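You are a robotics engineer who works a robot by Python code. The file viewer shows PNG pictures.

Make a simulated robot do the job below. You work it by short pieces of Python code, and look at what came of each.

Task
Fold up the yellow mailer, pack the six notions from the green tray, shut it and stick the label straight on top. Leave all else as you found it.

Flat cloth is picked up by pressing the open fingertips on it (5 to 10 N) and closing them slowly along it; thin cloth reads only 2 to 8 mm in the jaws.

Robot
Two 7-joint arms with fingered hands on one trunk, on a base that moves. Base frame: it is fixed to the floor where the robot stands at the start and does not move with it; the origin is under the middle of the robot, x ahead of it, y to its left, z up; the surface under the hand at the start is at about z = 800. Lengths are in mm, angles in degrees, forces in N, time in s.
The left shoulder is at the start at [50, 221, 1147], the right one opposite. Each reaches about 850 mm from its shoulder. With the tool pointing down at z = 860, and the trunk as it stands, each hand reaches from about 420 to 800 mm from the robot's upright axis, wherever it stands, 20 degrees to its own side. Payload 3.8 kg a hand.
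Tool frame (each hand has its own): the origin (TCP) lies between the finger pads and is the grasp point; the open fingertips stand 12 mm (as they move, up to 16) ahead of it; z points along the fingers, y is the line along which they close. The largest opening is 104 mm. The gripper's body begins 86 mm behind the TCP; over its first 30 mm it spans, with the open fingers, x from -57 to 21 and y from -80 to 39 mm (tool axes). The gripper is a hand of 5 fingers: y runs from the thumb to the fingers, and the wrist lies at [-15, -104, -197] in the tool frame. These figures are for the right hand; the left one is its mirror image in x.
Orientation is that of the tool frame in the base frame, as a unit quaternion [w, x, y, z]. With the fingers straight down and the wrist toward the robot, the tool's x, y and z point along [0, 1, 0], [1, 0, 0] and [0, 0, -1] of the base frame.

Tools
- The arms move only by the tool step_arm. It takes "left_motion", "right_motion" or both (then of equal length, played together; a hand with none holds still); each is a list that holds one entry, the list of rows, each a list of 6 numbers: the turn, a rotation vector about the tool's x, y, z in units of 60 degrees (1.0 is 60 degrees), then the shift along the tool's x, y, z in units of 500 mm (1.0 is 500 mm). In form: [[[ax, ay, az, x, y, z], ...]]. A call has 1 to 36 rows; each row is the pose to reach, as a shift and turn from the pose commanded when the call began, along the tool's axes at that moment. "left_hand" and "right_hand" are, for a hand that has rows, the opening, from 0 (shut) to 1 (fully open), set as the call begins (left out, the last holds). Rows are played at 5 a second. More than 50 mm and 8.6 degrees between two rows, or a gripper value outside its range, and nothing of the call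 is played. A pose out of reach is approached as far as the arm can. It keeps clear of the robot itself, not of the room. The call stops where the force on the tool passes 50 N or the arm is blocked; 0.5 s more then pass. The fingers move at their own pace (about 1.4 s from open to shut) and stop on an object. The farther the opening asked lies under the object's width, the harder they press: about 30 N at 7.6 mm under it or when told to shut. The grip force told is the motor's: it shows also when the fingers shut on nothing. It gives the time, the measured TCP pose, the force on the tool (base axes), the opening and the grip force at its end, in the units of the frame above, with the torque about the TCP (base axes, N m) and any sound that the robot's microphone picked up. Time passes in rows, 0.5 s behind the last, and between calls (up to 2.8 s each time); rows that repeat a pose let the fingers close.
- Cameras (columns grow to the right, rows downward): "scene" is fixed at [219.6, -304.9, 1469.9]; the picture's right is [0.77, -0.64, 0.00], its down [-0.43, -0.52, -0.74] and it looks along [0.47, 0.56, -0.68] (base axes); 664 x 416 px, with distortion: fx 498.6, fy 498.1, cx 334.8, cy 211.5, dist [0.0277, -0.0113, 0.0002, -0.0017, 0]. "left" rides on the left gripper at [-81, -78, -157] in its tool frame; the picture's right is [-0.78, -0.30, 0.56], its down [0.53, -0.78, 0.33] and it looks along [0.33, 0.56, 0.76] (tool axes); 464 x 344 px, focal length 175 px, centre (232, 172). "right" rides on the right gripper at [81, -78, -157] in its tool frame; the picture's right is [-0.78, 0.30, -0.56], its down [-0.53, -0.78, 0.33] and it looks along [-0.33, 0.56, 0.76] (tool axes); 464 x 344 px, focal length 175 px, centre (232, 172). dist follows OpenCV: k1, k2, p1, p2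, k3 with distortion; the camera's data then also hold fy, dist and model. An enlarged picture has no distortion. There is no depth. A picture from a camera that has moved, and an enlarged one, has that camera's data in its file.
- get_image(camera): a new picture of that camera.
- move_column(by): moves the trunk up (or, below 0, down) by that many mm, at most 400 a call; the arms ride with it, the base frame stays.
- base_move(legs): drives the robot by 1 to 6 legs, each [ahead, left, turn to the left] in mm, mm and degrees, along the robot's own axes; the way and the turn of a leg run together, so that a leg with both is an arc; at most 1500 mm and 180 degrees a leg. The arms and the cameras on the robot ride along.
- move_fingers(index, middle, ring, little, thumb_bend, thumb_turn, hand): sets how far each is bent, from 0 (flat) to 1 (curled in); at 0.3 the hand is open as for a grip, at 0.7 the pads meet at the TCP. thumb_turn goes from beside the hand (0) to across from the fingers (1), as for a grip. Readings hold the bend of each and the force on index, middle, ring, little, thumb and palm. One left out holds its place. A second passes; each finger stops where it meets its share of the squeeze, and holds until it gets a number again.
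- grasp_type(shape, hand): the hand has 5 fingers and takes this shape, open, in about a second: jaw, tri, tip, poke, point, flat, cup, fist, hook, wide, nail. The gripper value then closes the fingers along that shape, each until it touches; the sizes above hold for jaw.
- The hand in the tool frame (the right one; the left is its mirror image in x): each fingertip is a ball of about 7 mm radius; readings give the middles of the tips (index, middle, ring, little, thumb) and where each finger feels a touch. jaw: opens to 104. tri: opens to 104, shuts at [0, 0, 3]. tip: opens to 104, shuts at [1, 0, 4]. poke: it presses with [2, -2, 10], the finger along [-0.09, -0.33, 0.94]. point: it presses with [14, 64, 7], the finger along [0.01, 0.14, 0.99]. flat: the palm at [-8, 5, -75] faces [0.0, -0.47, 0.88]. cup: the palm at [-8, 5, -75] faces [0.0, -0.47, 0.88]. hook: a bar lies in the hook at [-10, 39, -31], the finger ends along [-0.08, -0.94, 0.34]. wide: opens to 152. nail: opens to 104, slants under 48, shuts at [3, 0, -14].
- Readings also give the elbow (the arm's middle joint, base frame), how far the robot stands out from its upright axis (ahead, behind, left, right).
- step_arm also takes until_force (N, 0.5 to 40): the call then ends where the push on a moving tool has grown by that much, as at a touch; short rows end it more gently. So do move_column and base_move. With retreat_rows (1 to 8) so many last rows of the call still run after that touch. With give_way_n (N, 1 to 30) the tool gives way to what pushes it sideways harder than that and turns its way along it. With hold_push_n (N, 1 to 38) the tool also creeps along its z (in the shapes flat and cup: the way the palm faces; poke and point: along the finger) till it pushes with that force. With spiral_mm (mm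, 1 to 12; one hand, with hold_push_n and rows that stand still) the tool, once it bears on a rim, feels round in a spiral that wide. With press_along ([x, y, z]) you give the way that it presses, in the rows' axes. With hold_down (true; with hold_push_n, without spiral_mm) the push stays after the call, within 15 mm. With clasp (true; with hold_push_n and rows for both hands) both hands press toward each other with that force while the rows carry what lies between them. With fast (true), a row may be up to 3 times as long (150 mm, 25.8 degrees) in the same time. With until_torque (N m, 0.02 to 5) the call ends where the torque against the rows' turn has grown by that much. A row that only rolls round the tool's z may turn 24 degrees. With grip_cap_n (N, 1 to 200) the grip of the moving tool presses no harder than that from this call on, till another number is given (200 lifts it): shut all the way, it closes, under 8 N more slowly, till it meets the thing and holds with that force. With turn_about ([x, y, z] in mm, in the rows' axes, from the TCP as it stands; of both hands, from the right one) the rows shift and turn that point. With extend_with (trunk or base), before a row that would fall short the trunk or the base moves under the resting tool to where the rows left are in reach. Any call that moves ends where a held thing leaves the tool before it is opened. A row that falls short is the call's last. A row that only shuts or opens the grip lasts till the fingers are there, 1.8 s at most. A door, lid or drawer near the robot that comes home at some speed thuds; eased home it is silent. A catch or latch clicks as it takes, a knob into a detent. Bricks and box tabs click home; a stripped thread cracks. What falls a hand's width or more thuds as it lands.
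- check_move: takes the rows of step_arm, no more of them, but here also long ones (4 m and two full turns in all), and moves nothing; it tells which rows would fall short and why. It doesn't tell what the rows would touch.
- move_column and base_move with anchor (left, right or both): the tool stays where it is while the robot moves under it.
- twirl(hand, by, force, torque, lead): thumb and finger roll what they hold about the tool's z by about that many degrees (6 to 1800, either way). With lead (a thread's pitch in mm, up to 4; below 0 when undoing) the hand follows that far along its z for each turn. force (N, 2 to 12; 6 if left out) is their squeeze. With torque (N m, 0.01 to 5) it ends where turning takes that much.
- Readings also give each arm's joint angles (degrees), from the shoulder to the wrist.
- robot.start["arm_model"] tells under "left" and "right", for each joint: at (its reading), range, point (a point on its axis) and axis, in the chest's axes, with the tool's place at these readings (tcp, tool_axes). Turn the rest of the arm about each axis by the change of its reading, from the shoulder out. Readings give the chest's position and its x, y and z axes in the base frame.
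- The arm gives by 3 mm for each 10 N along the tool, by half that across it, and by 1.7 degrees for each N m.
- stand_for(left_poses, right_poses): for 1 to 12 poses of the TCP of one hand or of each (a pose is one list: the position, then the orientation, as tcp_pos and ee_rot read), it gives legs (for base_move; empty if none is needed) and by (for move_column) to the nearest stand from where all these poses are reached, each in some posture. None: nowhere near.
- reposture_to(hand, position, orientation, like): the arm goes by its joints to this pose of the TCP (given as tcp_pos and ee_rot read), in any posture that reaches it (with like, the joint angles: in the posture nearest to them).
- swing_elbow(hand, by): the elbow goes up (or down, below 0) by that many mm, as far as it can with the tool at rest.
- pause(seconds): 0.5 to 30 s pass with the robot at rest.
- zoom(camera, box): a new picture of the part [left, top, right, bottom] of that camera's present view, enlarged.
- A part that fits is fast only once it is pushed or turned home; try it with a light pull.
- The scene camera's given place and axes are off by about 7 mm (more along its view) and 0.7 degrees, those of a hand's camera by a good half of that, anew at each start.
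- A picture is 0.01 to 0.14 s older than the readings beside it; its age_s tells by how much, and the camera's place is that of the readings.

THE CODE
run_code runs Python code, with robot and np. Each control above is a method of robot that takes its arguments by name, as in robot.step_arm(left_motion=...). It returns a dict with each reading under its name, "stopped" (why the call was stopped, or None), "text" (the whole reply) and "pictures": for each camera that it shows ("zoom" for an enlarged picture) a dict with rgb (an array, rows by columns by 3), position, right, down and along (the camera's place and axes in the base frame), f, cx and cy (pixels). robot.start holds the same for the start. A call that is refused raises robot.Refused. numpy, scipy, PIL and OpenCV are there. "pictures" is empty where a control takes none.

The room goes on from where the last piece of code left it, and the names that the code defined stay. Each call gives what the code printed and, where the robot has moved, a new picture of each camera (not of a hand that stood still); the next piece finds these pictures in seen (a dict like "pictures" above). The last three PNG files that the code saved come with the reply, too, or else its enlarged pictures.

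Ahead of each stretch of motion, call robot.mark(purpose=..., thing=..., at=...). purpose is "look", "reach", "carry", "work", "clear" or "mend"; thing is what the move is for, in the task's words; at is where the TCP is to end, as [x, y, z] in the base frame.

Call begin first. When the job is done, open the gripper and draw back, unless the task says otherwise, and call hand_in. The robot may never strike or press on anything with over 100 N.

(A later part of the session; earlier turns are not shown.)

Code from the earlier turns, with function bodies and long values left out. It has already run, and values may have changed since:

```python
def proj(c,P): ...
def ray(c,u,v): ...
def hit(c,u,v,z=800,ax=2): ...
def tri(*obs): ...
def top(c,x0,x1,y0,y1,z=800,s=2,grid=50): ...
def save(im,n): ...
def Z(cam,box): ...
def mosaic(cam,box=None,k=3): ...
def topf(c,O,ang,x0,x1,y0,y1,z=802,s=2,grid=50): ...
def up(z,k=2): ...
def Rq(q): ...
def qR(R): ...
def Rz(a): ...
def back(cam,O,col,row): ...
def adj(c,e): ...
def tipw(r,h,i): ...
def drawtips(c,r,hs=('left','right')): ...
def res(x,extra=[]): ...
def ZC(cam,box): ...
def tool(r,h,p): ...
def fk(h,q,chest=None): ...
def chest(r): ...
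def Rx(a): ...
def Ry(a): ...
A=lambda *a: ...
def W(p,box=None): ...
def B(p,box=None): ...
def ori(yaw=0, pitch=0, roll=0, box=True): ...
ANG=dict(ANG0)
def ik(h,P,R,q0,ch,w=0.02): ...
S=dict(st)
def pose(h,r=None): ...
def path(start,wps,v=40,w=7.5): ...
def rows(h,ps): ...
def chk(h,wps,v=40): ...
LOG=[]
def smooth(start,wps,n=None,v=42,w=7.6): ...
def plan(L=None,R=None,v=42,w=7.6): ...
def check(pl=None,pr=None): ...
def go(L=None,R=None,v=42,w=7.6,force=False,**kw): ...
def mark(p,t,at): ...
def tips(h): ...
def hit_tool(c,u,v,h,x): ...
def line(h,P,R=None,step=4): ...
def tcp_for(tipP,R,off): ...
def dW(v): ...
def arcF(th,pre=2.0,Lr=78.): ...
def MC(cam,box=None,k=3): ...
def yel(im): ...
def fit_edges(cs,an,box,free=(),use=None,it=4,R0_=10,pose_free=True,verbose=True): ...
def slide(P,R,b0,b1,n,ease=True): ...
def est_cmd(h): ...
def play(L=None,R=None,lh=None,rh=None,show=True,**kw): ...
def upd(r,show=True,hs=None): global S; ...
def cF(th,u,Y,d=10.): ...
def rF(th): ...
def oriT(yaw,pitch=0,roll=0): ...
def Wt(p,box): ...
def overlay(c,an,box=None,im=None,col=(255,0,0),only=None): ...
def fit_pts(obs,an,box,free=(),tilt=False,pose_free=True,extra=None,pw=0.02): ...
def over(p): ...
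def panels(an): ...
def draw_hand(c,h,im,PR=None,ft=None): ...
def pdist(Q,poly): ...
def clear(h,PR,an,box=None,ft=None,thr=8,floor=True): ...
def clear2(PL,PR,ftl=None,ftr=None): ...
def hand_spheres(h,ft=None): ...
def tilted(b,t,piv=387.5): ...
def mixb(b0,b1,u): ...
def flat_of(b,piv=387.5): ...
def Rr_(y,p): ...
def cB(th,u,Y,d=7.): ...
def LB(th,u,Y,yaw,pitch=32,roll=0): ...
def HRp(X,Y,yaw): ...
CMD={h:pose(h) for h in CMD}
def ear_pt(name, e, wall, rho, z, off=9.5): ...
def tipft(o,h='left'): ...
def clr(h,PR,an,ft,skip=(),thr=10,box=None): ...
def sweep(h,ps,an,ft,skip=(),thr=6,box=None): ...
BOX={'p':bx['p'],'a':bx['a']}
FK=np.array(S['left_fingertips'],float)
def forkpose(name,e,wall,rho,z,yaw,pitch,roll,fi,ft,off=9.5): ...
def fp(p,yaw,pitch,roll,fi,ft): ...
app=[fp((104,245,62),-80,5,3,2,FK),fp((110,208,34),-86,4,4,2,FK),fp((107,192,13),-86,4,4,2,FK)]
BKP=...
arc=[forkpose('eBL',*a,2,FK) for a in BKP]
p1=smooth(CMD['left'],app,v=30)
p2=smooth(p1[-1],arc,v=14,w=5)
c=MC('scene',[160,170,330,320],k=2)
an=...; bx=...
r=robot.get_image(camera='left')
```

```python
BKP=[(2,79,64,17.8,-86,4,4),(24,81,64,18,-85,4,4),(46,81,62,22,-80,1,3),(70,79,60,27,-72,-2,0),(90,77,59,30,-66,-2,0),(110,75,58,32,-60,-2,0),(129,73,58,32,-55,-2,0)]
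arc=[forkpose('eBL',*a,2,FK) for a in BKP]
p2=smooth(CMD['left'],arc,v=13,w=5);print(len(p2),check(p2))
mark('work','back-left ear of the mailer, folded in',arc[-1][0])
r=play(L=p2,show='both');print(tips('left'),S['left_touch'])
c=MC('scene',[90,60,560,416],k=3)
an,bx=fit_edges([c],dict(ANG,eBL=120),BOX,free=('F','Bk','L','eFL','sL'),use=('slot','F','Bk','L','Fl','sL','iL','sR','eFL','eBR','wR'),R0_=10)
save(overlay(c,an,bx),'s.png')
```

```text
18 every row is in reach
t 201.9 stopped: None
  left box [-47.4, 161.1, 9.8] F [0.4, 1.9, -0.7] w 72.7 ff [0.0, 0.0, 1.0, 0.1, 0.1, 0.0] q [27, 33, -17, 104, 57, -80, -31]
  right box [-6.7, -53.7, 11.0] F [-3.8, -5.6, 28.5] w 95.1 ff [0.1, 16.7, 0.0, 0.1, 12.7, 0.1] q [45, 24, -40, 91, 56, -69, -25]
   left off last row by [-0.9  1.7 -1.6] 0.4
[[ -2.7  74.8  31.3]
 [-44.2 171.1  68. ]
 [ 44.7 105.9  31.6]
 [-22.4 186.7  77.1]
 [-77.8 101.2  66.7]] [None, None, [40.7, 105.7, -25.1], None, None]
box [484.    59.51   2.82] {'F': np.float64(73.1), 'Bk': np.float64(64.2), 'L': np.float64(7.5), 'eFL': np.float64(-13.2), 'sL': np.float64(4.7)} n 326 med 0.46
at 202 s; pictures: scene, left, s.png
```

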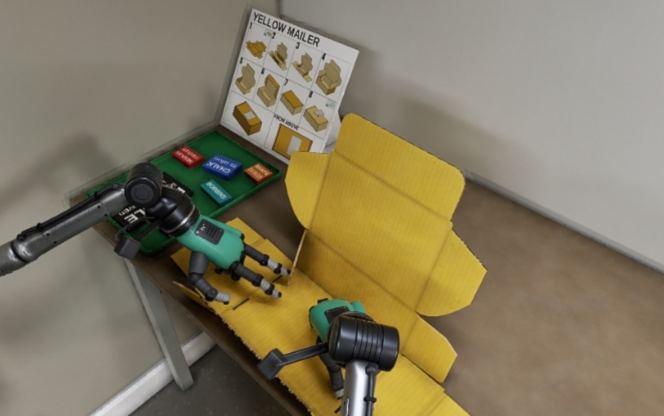

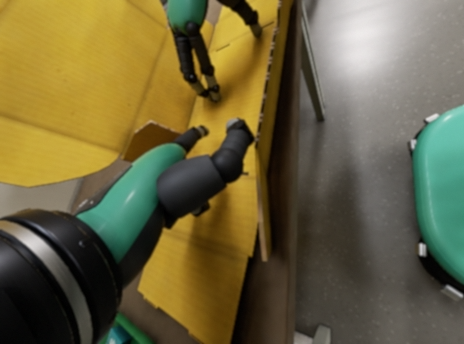

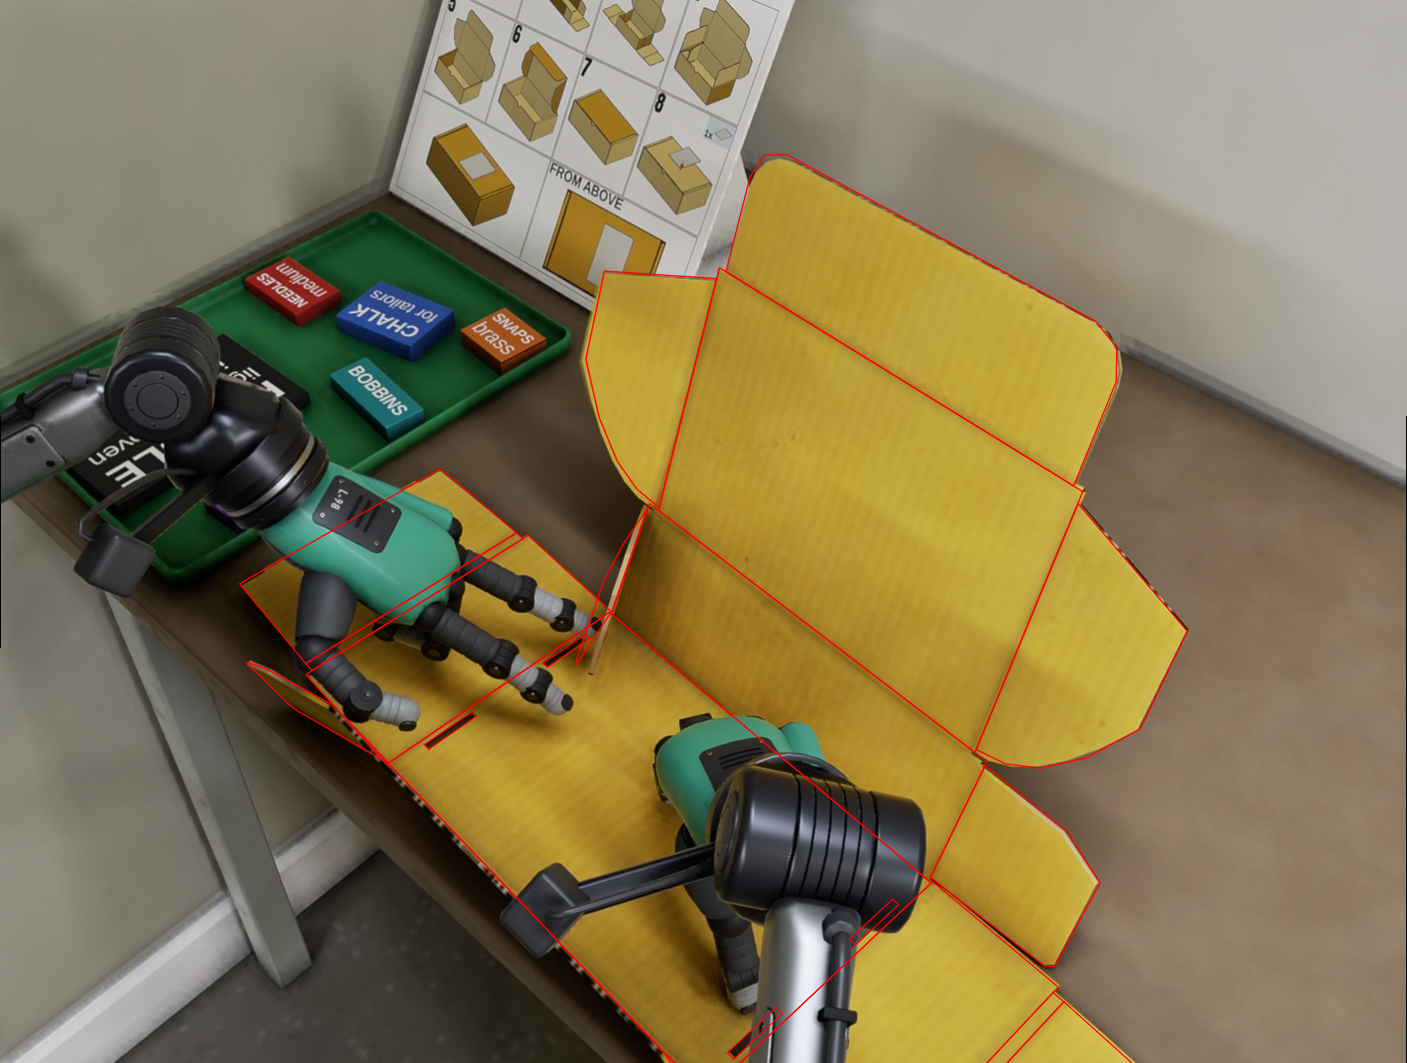

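```python
print(S['left_fingertips'],S['left_bend'])
P,R=CMD['left'];P2=P+dW((6,-11,3))
mark('work','back-left ear of the mailer, folded in',P2)
r=play(L=line('left',P2,step=4)+[(P2,R)]*5,show='both');print(tips('left'),S['left_touch'],S['left_fingertips'])
c=MC('scene',[160,170,400,330],k=2)
im=overlay(c,dict(an,eBL=135,Bk=62),BOX,only=('eBL','Bk'));save(im,'s.png')
```

```text
[[-12.6, 95.6, -24.7], [8.4, -8.4, -57.9], [44.1, 97.1, -25.0], [35.2, -9.0, -67.0], [-59.1, 29.9, -58.0]] [0.0, 1.0, 0.0, 1.0, 1.0, 0.03]
t 205.1 stopped: None
  left box [-41.2, 149.3, 11.5] F [0.1, 0.4, -0.8] w 72.2 ff [0.0, 0.0, 0.0, 0.0, 0.0, 0.1] q [29, 32, -18, 103, 56, -80, -30]
  right box [-6.6, -53.5, 10.6] F [-2.7, -4.0, 28.9] w 95.0 ff [0.0, 14.3, 0.1, 0.0, 14.0, 0.0] q [45, 24, -40, 91, 56, -69, -25]
[[  3.4  62.9  32.9]
 [-37.9 159.4  69.6]
 [ 42.   87.2  31.9]
 [-16.  174.9  78.7]
 [-71.1  88.9  67.6]] [None, None, [40.7, 105.7, -25.1], None, None] [[-12.6, 95.6, -24.7], [8.4, -8.4, -57.9], [33.0, 97.7, -23.8], [35.2, -9.0, -67.0], [-59.1, 30.7, -57.1]]
at 205 s; pictures: scene, left, s.png
```

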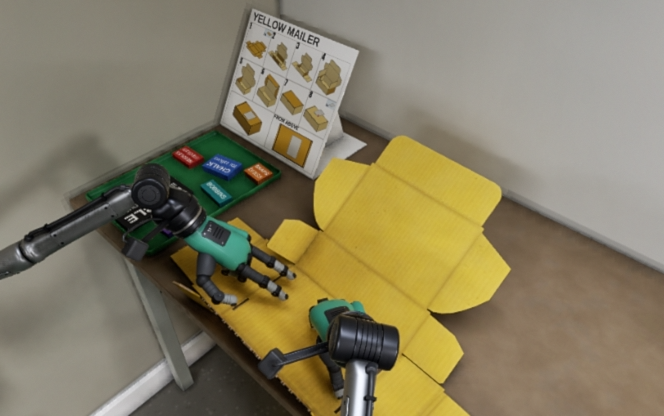

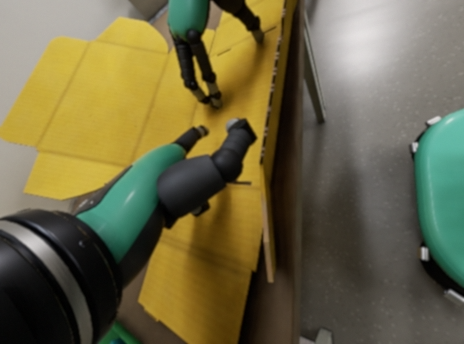

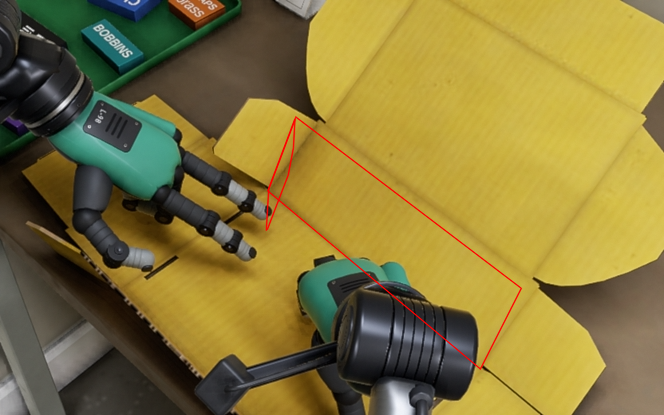

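```python
c=MC('scene',[90,60,560,416],k=3)
save(c['rgb'],'s.png')
```

```text
at 207 s; pictures: s.png
```

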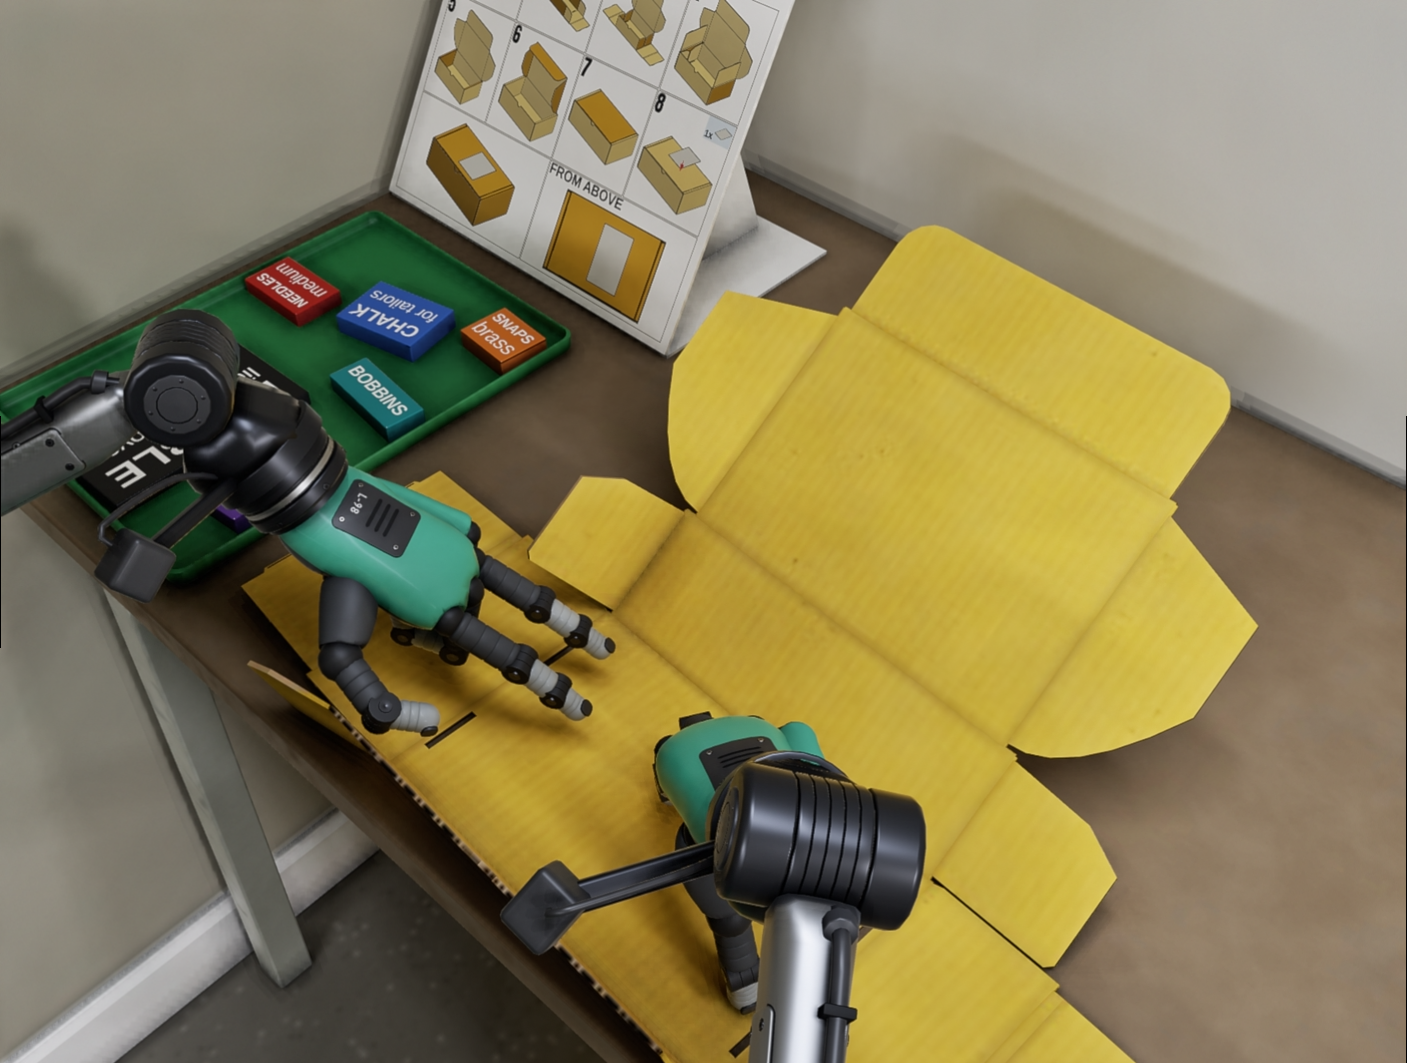

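```python
obs=[(c,'L',1,847,308),(c,'L',2,1177,508),(c,'Bk',1,690,511),(c,'Bk',2,1013,752),(c,'eBL',3,582,477),(c,'eBL',4,625,478),(c,'eBL',2,530,548),(c,'eBR',3,1116,878),(c,'eBR',2,1055,965),(c,'wR',5,1257,626),(c,'wL',5,726,293),(c,'eFL',3,249,663),(c,'Fl',6,1229,412)]
an,bx=fit_pts(obs,dict(ANG,Bk=35,eBL=50),BOX,free=('Bk','L','eBL','eBR','wR','wL','Fl','F'),pose_free=False)
an,bx=fit_edges([c],an,BOX,free=('F','Bk','L','Fl','eFL','eBL','sL','wL','wR','eBR'),R0_=6)
save(overlay(c,an,bx),'s.png')
```

```text
[483.2  58.8 801.7   3.   -0.   -0. ] {'Bk': 34.8, 'L': 1.3, 'eBL': 67.9, 'eBR': -0.1, 'wR': 3.7, 'wL': 13.0, 'Fl': 8.6, 'F': 72.1} res [0.6 1.5 2.  4.  1.6 0.4 2.2 0.8 2.5 1.2 1.9 1.6 1.1]
box [484.19  59.93   2.99] {'F': np.float64(73.0), 'Bk': np.float64(36.1), 'L': np.float64(-0.0), 'Fl': np.float64(-2.9), 'eFL': np.float64(-12.8), 'eBL': np.float64(46.4), 'sL': np.float64(4.5), 'wL': np.float64(13.5), 'wR': np.float64(-5.2), 'eBR': np.float64(-8.2)} n 190 med 0.18
at 207 s; pictures: s.png
```

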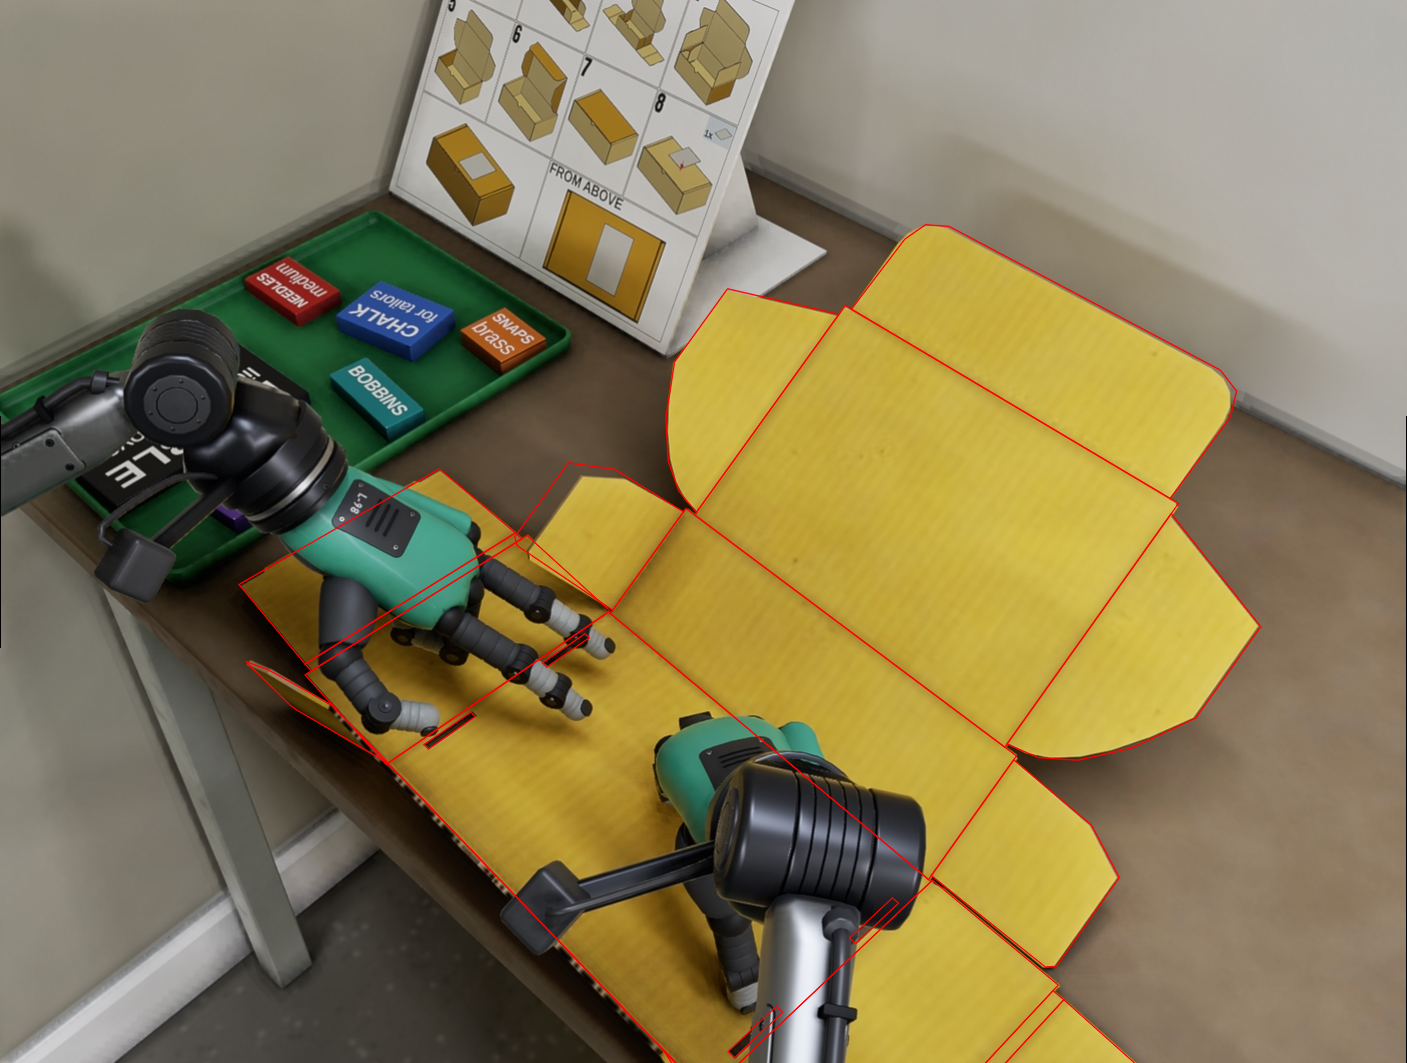

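```python
an,_=fit_pts(obs,dict(an,eBL=66),bx,free=('Bk','L','eBL'),pose_free=False)
ANG.update(an);ANG.update(Fl=0,wR=0,eBR=-3);BOX={'p':bx['p'],'a':bx['a']}
FK=np.array(S['left_fingertips'],float);FK[2]=[31.9,97.7,-23.8];ch=chest(S)
Pn,Rn=pose('left')
for uv,zt in(((340,660),-80),((383,712),-62)):
    o,d=ray(c,*uv);ot=Rn.T@(o-Pn);dt=Rn.T@d;print(np.round(ot+dt*(zt-ot[2])/dt[2]))
app=[fp((-8,110,56),-60,-2,0,0,FK),fp((-35,185,66),-75,0,0,0,FK),fp((-85,232,58),-90,0,0,0,FK),fp((-126,226,38),-97,0,0,0,FK),fp((-126,196,22),-97,0,-2,0,FK),fp((-116,187,13),-97,0,-8,0,FK)]
p1=smooth(CMD['left'],app,v=30);print(len(p1),sweep('left',p1,ANG,FK,thr=8),check(p1))
FRP=[(-5,75,64,12,-97,0,-8),(28,79,62,12,-97,0,-8),(50,80,60,21,-98,0,-5),(72,78,57,32,-100,0,0),(92,76,55,40,-102,0,0),(110,74,53,43,-104,0,0),(127,72,52,44,-105,0,0)]
q=np.array(S['left_joint angles'])
for a in FRP:
    PR=forkpose('eFL',*a,0,FK);q,e=ik('left',*PR,q,ch);an_=dict(ANG,sL=0,eFL=a[0],F=a[1])
    print(a[0],clr('left',PR,an_,FK,thr=9),np.round(q),round(e),clear2(PR,pose('right')),np.round([B(PR[0]+PR[1]@FK[i]) for i in(0,2,4)]).tolist())
```

```text
[484.2  59.9 801.7   3.    0.   -0. ] {'Bk': 35.2, 'L': 0.9, 'eBL': 69.2} res [1.6 2.4 2.7 2.7 1.9 0.8 1.8 1.5 0.7 1.8 2.6 2.1 2.8]
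[-48. -16. -80.]
[-61.  10. -62.]
11 {'f0-eFL': (-6, 10), 't0-eFL': (0, 10), 't2-eFL': (7, 9), 't2-sL': (-8, 10), 'f2-sL': (4, 10), 'f2-tL': (7, 10), 't0-floor': (6, 10), 't2-floor': (-1, 10)} every row is in reach
-5 {'f0-eFL': -8, 't0-eFL': -6, 'f2-sL': 8, 't2-sL': -5, 't0-floor': 5, 't2-floor': -2} [  39.   37.  -15.   73.   77. -106.  -85.] 0 ('f2', 'f0', 176) [[-98.0, 189.0, 12.0], [-55.0, 181.0, 5.0], [-132.0, 258.0, 51.0]]
28 {'f0-eFL': -1, 't0-eFL': -1, 't0-sL': 2, 'f2-sL': 8, 't2-sL': -5, 't0-floor': 5, 't2-floor': -2} [  48.   32.  -19.   60.   74. -106.  -89.] 0 ('f2', 'f0', 162) [[-61.0, 185.0, 12.0], [-18.0, 178.0, 5.0], [-94.0, 255.0, 51.0]]
50 {'f0-eFL': 4, 't0-eFL': 0, 't2-sL': 7} [  51.   30.  -20.   58.   73. -104.  -90.] 0 ('f2', 'f0', 146) [[-43.0, 172.0, 21.0], [1.0, 163.0, 16.0], [-77.0, 242.0, 57.0]]
72 {'t0-eFL': 0} [  51.   29.  -20.   62.   73. -102.  -91.] 0 ('f2', 'f0', 126) [[-34.0, 152.0, 32.0], [9.0, 143.0, 31.0], [-69.0, 224.0, 64.0]]
92 {'t0-eFL': 0} [  53.   27.  -21.   61.   72. -103.  -91.] 0 ('f2', 'f0', 108) [[-33.0, 133.0, 40.0], [10.0, 122.0, 39.0], [-65.0, 207.0, 72.0]]
110 {'t0-eFL': 0} [  53.   26.  -22.   62.   72. -104.  -90.] 0 ('f2', 'f0', 90) [[-37.0, 117.0, 43.0], [6.0, 104.0, 42.0], [-66.0, 191.0, 75.0]]
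127 {'t0-eFL': 0} [  52.   25.  -23.   65.   72. -104.  -88.] 0 ('f2', 'f0', 77) [[-44.0, 102.0, 44.0], [-2.0, 89.0, 43.0], [-72.0, 177.0, 76.0]]
at 209 s; pictures: scene
```

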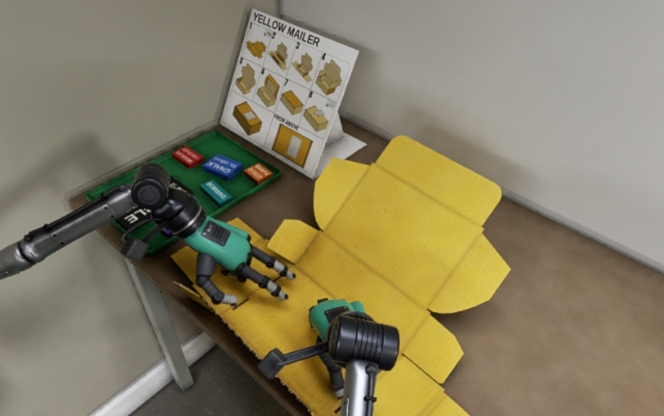

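```python
app[-1]=fp((-117,188,14.5),-97,0,-8,0,FK)
p1=smooth(CMD['left'],app,v=30)
mark('reach','front-left ear of the mailer',app[-1][0])
r=play(L=p1,show='both');print(tips('left'),S['left_fingertips'])
c=MC('scene',[120,190,330,350],k=2)
save(overlay(c,dict(ANG,sL=0),BOX),'s.png')
```

```text
t 212.0 stopped: None
  left box [-96.5, 282.6, -9.8] F [-0.2, 0.2, 0.3] w 72.3 ff [0.0, 0.1, 0.4, 0.0, 0.0, 0.0] q [35, 41, -16, 79, 82, -104, -81]
  right box [-7.5, -54.7, 10.7] F [-1.4, -4.1, 28.2] w 95.1 ff [0.0, 15.3, 0.0, 0.0, 12.8, 0.0] q [45, 24, -40, 91, 56, -69, -25]
[[-116.5  188.6   16.3]
 [ -79.1  288.9   46.3]
 [ -73.4  181.6   10.8]
 [ -51.4  286.3   51.5]
 [-149.9  258.6   55.6]] [[-12.6, 95.6, -24.7], [8.4, -8.4, -57.9], [31.4, 97.6, -25.4], [35.2, -9.0, -67.0], [-59.0, 29.9, -57.7]]
at 212 s; pictures: scene, left, s.png
```

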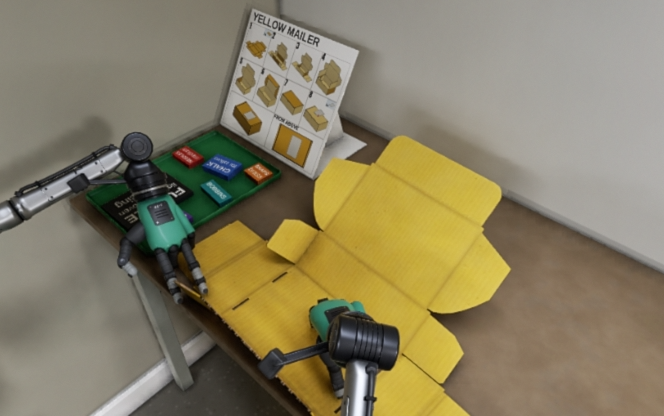

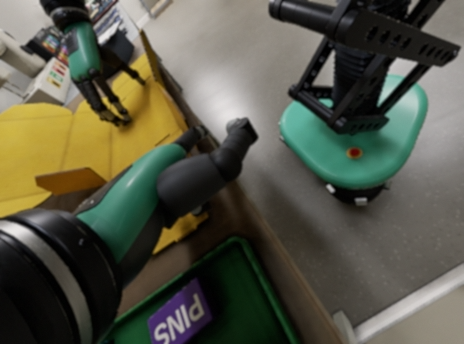

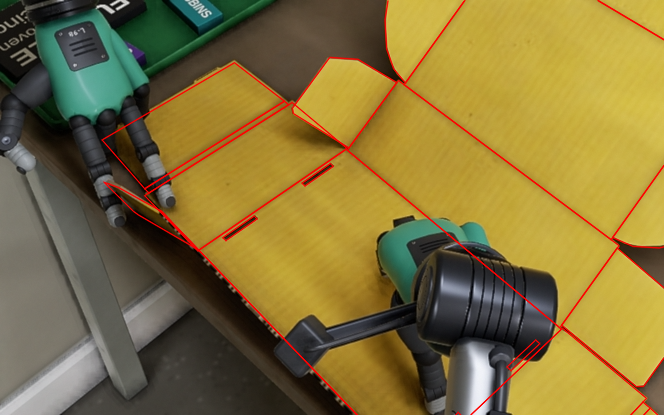

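```python
FRP=[(-14,74,62,11.3,-97,0,-8),(8,76,63,11.3,-97,0,-8),(34,79,62,11.5,-97,0,-8),(54,80,60,21,-98,0,-5),(74,78,57,32,-100,0,0),(93,76,55,40,-102,0,0),(110,74,53,43,-104,0,0),(127,72,52,44,-105,0,0)]
arc=[forkpose('eFL',*a,0,FK) for a in FRP]
p2=smooth(CMD['left'],arc,v=12,w=5);print(len(p2),check(p2))
mark('work','front-left ear of the mailer, folded in',arc[-1][0])
r=play(L=p2,show='both');print(tips('left'),S['left_fingertips'])
c=MC('scene',[120,190,400,416],k=3)
save(overlay(c,dict(ANG,eFL=120,F=68),BOX),'s.png')
```

```text
16 every row is in reach
t 217.7 stopped: None
  left box [-7.5, 192.0, 18.6] F [0.7, 0.5, -0.4] w 72.0 ff [0.9, 0.1, 0.0, 0.0, 0.0, 0.0] q [53, 27, -25, 66, 75, -102, -87]
  right box [-7.4, -54.5, 10.7] F [-2.6, -5.1, 29.0] w 95.4 ff [0.0, 15.0, 0.0, 0.0, 13.8, 0.0] q [45, 24, -40, 91, 56, -69, -25]
[[-43.8 102.4  41.7]
 [  2.9 196.2  75.6]
 [ -0.4  89.   42.2]
 [ 28.9 191.5  85.5]
 [-72.1 177.4  75.8]] [[-12.4, 95.8, -23.4], [8.9, -6.9, -57.0], [32.9, 97.8, -24.0], [35.2, -9.0, -67.0], [-58.9, 30.3, -57.2]]
at 218 s; pictures: scene, left, s.png
```

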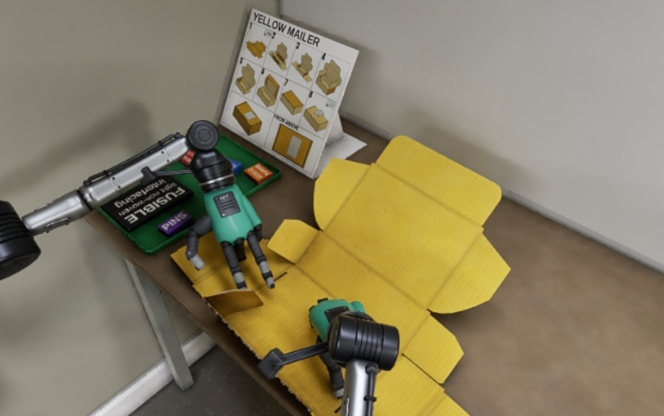

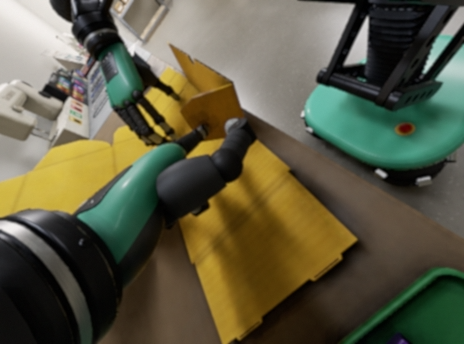

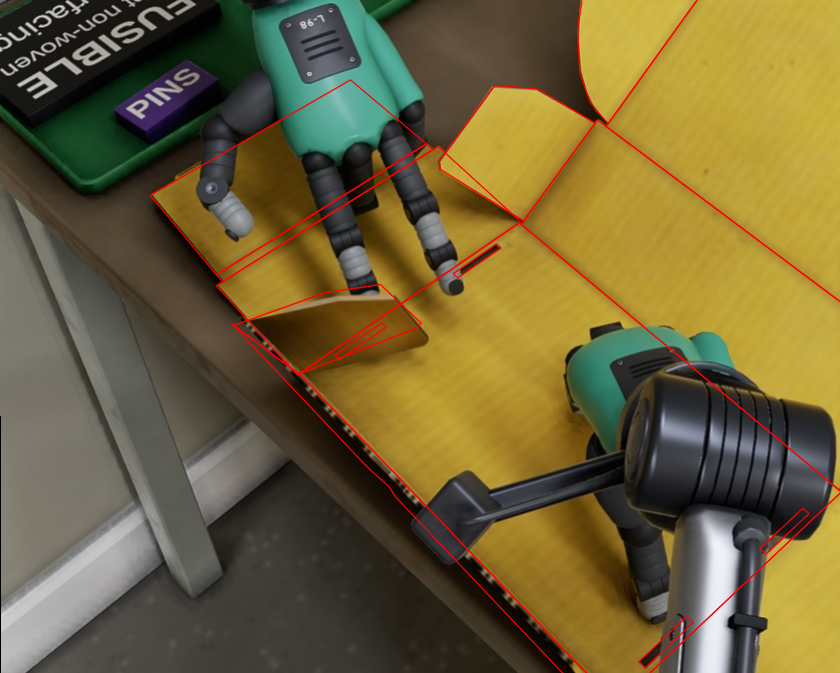

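```python
def ear_in(name,e,wall,rho,h):
    s=1 if name[2]=='L' else -1
    if name[1]=='F': M=Ry(wall)@Rx(s*e);o=A(-80,s*126.3,0);return 0.9963*(o+M@A(-h,s*rho,0))
    M=Ry(-wall)@Rx(s*e);o=A(80,s*126.3,0);return 0.9963*(o+M@A(h,s*rho,0))
print(ear_in('eBL',69,35.2,56,46),ear_in('eBL',90,35.2,56,46),ear_in('eBL',90,91,56,46))
Rg=ori(-90,6,0);pg=ear_in('eBL',72,35.2,56,46)
wp=[(W((0,232,50)),ori(-102,0,0)),(W((20,240,105)),ori(-97,3,0)),(W((72,170,128)),Rg),(W(pg+A(0,3,30)),Rg),(tcp_for(W(pg),Rg,A(0,0,4)),Rg)]
p1=smooth(CMD['left'],wp,v=26);an_=dict(ANG,eFL=65,F=73)
print(len(p1),sweep('left',p1[:7],an_,FK,thr=10),sweep('left',p1,an_,tipft(.6),thr=10),check(p1))
for th,roll in((35,0),(55,4),(75,9),(91,13)):
    R=ori(-90,0,roll);PR=(tcp_for(W(ear_in('eBL',90,th,56,46)),R,A(0,0,3)),R)
    print(th,clr('left',PR,dict(an_,Bk=th,eBL=90),tipft(.02),thr=10),clear2(PR,pose('right'),tipft(.02)),ik('left',*PR,np.array(S['left_joint angles']),ch)[1])
```

```text
[ 87.12891915 145.82704134  68.98045803] [ 84.99281433 125.83269     72.00857965] [ 23.11985722 125.83269     44.84910128]
12 {'f0-eFL': (0, 1), 't0-eFL': (4, 1)} {'f0-eFL': (4, 0), 't0-eFL': (4, 0), 't0-sL': (9, 0), 'tt-iL': (4, 0)} every row is in reach
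35 {'f0-eBL': 8, 't0-eBL': -1, 'tt-eBL': -1} ('f0', 'f1', 121) 0.015527746905679823
55 {'f0-eBL': 8, 't0-eBL': -1, 'tt-eBL': -1} ('f1', 'f1', 110) 0.002632353317455079
75 {'f0-eBL': 8, 't0-eBL': -1, 'tt-eBL': -1} ('f1', 'f0', 98) 0.004308754987657253
91 {'f0-eBL': 8, 't0-eBL': -1, 'tt-eBL': -1} ('f1', 'f0', 89) 0.006258158642062802
at 220 s; pictures: scene, left
```

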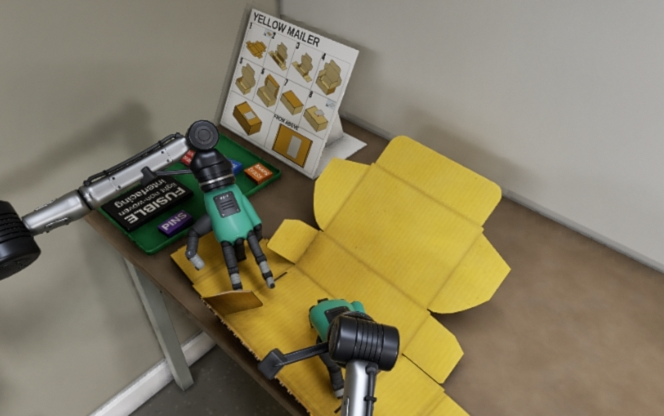

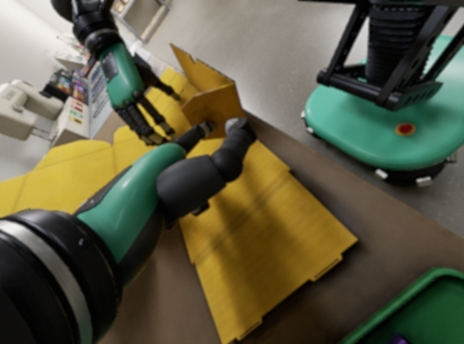

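```python
r=upd(robot.pause(seconds=2.5),hs=['left']);print(S['left_mean force'])
wp[0]=(W((0,236,44)),ori(-102,0,0));p1=smooth(CMD['left'],wp,v=24)
mark('mend','back wall of the mailer, by its left ear',wp[-1][0])
r=play(L=p1,lh=0.6,show='both');print(tips('left'),S['left_fingertips'])
c=MC('scene',[120,130,400,416],k=3)
save(overlay(c,dict(ANG,eFL=62,F=73),BOX),'s.png')
```

```text
t 224.3 stopped: None
  left box [-7.6, 192.0, 18.7] F [0.1, -0.3, 0.0] w 72.2 ff [0.5, 0.0, 0.1, 0.1, 0.0, 0.0] q [53, 27, -25, 66, 75, -102, -87]
[0.39, 0.49, 0.26]
t 227.4 stopped: None
  left box [87.6, 144.3, 74.1] F [0.4, -0.0, -0.1] w 62.6 ff [0.0, 0.0, 0.0, 0.0, 0.0, 0.0] q [73, 14, -24, 34, 71, -94, -84]
  right box [-7.4, -54.3, 10.7] F [-2.0, -2.4, 28.6] w 95.4 ff [0.1, 13.8, 0.1, 0.1, 14.7, 0.1] q [45, 24, -40, 91, 56, -69, -25]
[[ 87.6 106.   74. ]
 [ 96.1 152.8 120. ]
 [112.9 157.8 127.5]
 [124.2 160.6 134.5]
 [ 86.9 182.8  66.5]] [[-0.3, 38.1, 4.1], [8.3, -3.6, -46.6], [25.1, -7.6, -54.7], [36.4, -9.6, -62.0], [-0.2, -39.1, 3.6]]
at 228 s; pictures: scene, left, s.png
```

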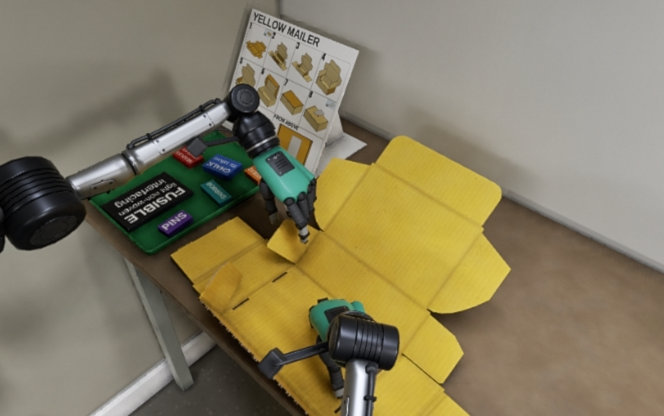

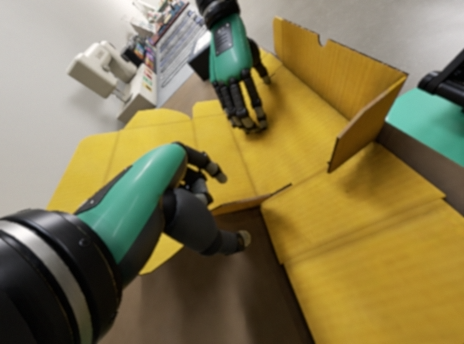

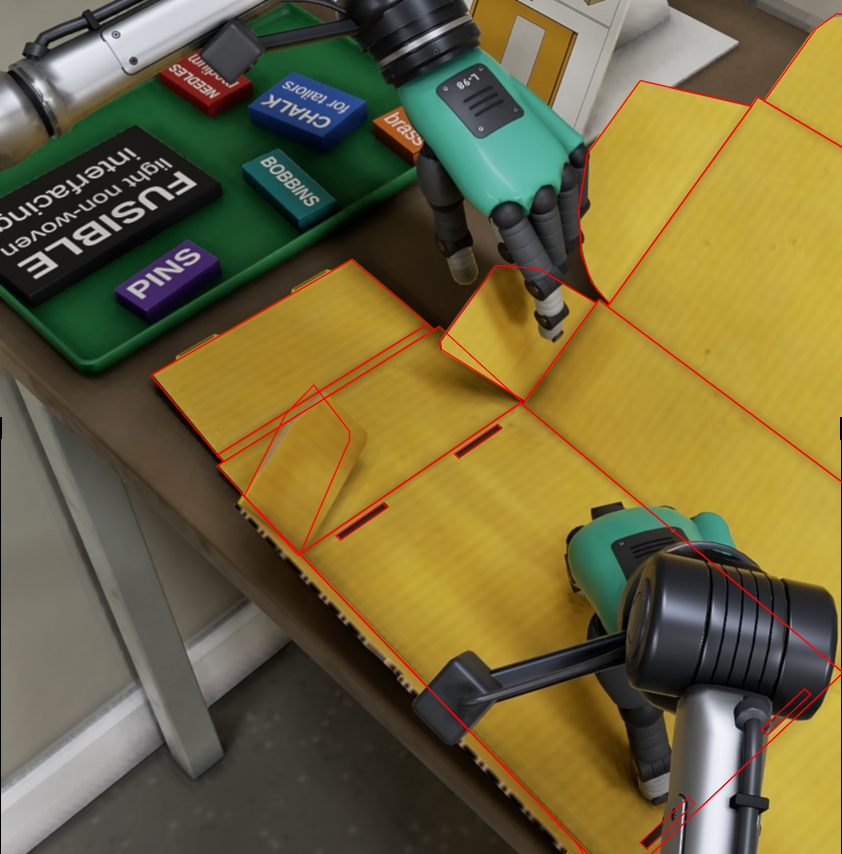

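```python
def gp(th,roll,e=90,dz=0):
    R=ori(-90,0,roll);return tcp_for(W(ear_in('eBL',e,th,56,46)+A(0,0,dz)),R,A(0,0,3)),R
p0=smooth(CMD['left'],[gp(35.2,0,88)],n=4);p0+=[p0[-1]]*2
p1=smooth(p0[-1],[gp(45,2),gp(55,4),gp(65,6.5),gp(75,9),gp(83,11),gp(90,13)],n=13)
print(check(p0+p1))
mark('mend','back wall of the mailer, stood up again',p1[-1][0])
r=play(L=p0+p1,lh=0,grip_cap_n=10,show='both');print(tips('left'),S['left_fingertips'])
c=MC('scene',[90,60,560,416],k=3)
an,bx=fit_edges([c],dict(ANG,Bk=88,eBL=90,eFL=73,F=74),BOX,free=('F','Bk','L','eFL','sL'),use=('slot','F','Bk','L','Fl','sL','iL','sR','eFL','eBR','wR'),R0_=14)
save(overlay(c,an,bx),'s.png')
```

```text
every row is in reach
t 233.9 stopped: None
  left box [23.6, 126.6, 48.2] F [1.9, 1.9, 1.0] w 0.4 ff [8.7, 0.0, 0.1, 0.0, 9.1, 0.0] q [47, 27, -25, 84, 68, -85, -70]
  right box [-7.6, -55.0, 11.5] F [-2.0, -3.9, 29.0] w 95.5 ff [0.0, 16.5, 0.1, 0.0, 12.2, 0.0] q [45, 24, -40, 91, 56, -69, -25]
[[ 22.7 122.   44.1]
 [ 18.3 128.1 106.5]
 [ 34.  131.7 117.5]
 [ 44.5 132.9 124.6]
 [ 24.1 134.9  44.9]] [[-1.9, 4.6, 3.8], [7.7, -1.6, -58.0], [25.4, -5.1, -65.3], [37.3, -6.2, -69.9], [-0.2, -8.3, 3.4]]
box [479.06  59.2    2.96] {'F': np.float64(73.5), 'Bk': np.float64(74.2), 'L': np.float64(21.1), 'eFL': np.float64(72.2), 'sL': np.float64(5.4)} n 234 med 0.42
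at 234 s; pictures: scene, left, s.png
```

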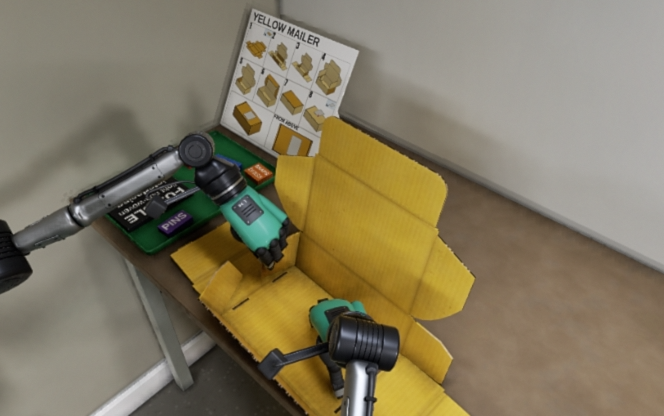

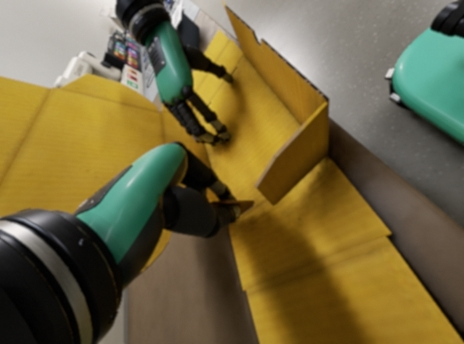

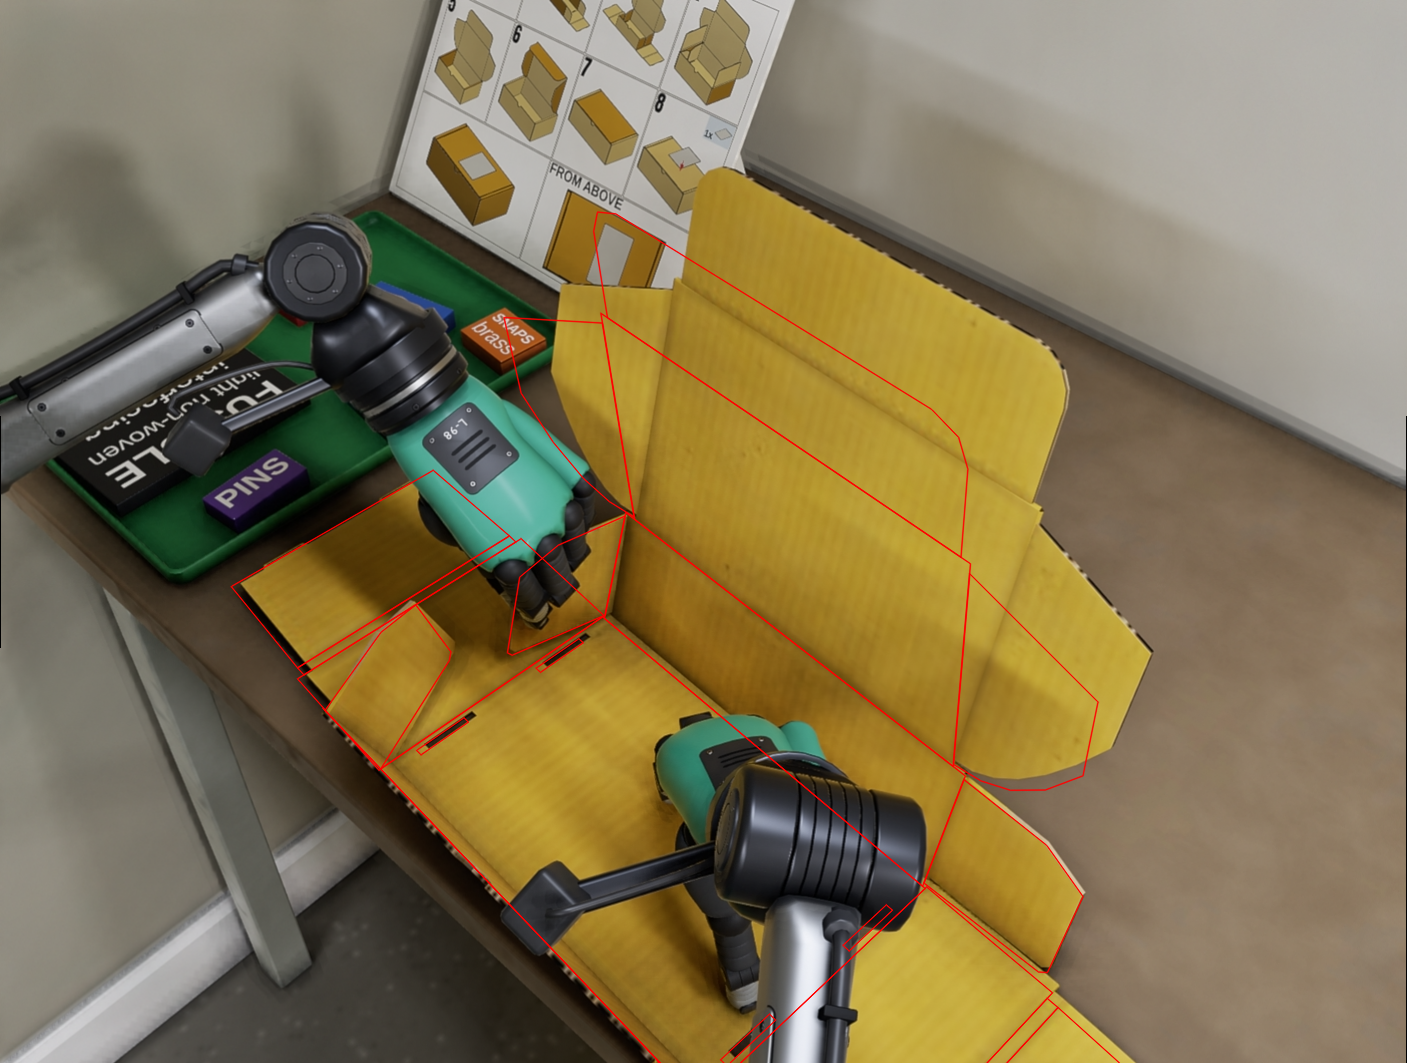

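```python
an,bx=fit_edges([c],dict(ANG,Bk=77,L=3,eBL=90,eFL=73,F=74),BOX,free=('F','Bk','L','eFL','sL','wL'),use=('slot','F','Bk','L','Fl','sL','iL','sR','eFL','eBR','wR','wL'),R0_=10)
cl=MC('left',[150,120,340,260],k=1)
save(overlay(cl,an,bx),'l.png')
c2=ZC('scene',[230,220,320,290]);save(overlay(c2,an,bx),'s.png')
t=tips('left');pc=(t[0]+t[4])/2;th=an['Bk'];print(pc,Ry(-th).T@(pc-A(79.7,0,0)))
```

```text
box [478.87  59.29   2.85] {'F': np.float64(73.5), 'Bk': np.float64(73.0), 'L': np.float64(4.9), 'eFL': np.float64(71.4), 'sL': np.float64(5.2), 'wL': np.float64(15.3)} n 298 med 0.38
[ 23.4  128.45  44.5 ] [ 26.14366808 128.45        66.83149422]
at 236 s; pictures: l.png, s.png
```

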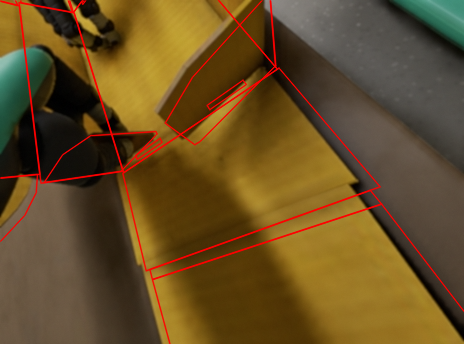

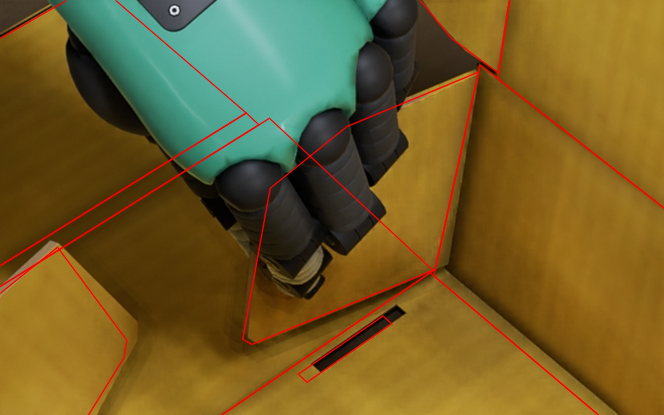

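```python
an,bx=fit_edges([c],dict(an,Bk=77,L=3),BOX,free=('F','Bk','L','eFL','sL','wL'),use=('slot','F','Bk','L','Fl','sL','iL','sR','eFL','eBR','wR','wL'),R0_=6,pose_free=False)
d=90.5-an['Bk'];P,R=CMD['left'];pb=B(P+R@A(0,0,3));ps=[]
for k in range(1,7):
    a=d*k/6;p=A(79.7,0,0)+Ry(-a)@(pb-A(79.7,0,0));ps.append((tcp_for(W(p),R,A(0,0,3)),R))
print(np.round(p),clr('left',ps[-1],dict(an,Bk=90,eBL=90),np.array(S['left_fingertips']),thr=8))
mark('mend','back wall of the mailer, stood up again',ps[-1][0])
r=play(L=[CMD['left']]+ps+[ps[-1]]*4,lh=0,grip_cap_n=16,show='both');print(tips('left'),S['left_mean force'])
c=MC('scene',[90,60,560,416],k=3)
an,bx=fit_edges([c],dict(an,Bk=89),BOX,free=('F','Bk','L','eFL','sL','wL'),use=('slot','F','Bk','L','Fl','sL','iL','sR','eFL','eBR','wR','wL'),R0_=12,pose_free=False)
save(overlay(c,an,bx),'s.png')
```

```text
box [484.19  59.93   2.99] {'F': np.float64(69.6), 'Bk': np.float64(76.7), 'L': np.float64(2.2), 'eFL': np.float64(73.3), 'sL': np.float64(5.0), 'wL': np.float64(13.3)} n 185 med 0.35
[ 15. 126.  31.] {'f0-eBL': 2, 't0-eBL': -5, 'tt-eBL': -1}
t 238.6 stopped: None
  left box [14.3, 126.7, 34.5] F [3.2, 0.3, 1.0] w 0.0 ff [13.9, 0.8, 0.0, 0.1, 14.4, 0.0] q [44, 28, -25, 85, 68, -84, -70]
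  right box [-7.6, -55.1, 11.6] F [-2.9, -3.4, 28.7] w 95.4 ff [0.0, 15.6, 0.0, 0.1, 13.2, 0.0] q [45, 24, -40, 91, 56, -69, -25]
[[ 13.4 122.1  30.4]
 [  8.8 128.4  93.6]
 [ 23.5 130.2 104.6]
 [ 35.2 132.9 110.9]
 [ 14.8 135.   31.2]] [3.26, 0.26, 1.18]
box [484.19  59.93   2.99] {'F': np.float64(69.7), 'Bk': np.float64(89.8), 'L': np.float64(1.8), 'eFL': np.float64(70.3), 'sL': np.float64(5.1), 'wL': np.float64(14.3)} n 299 med 0.38
at 239 s; pictures: scene, left, s.png
```

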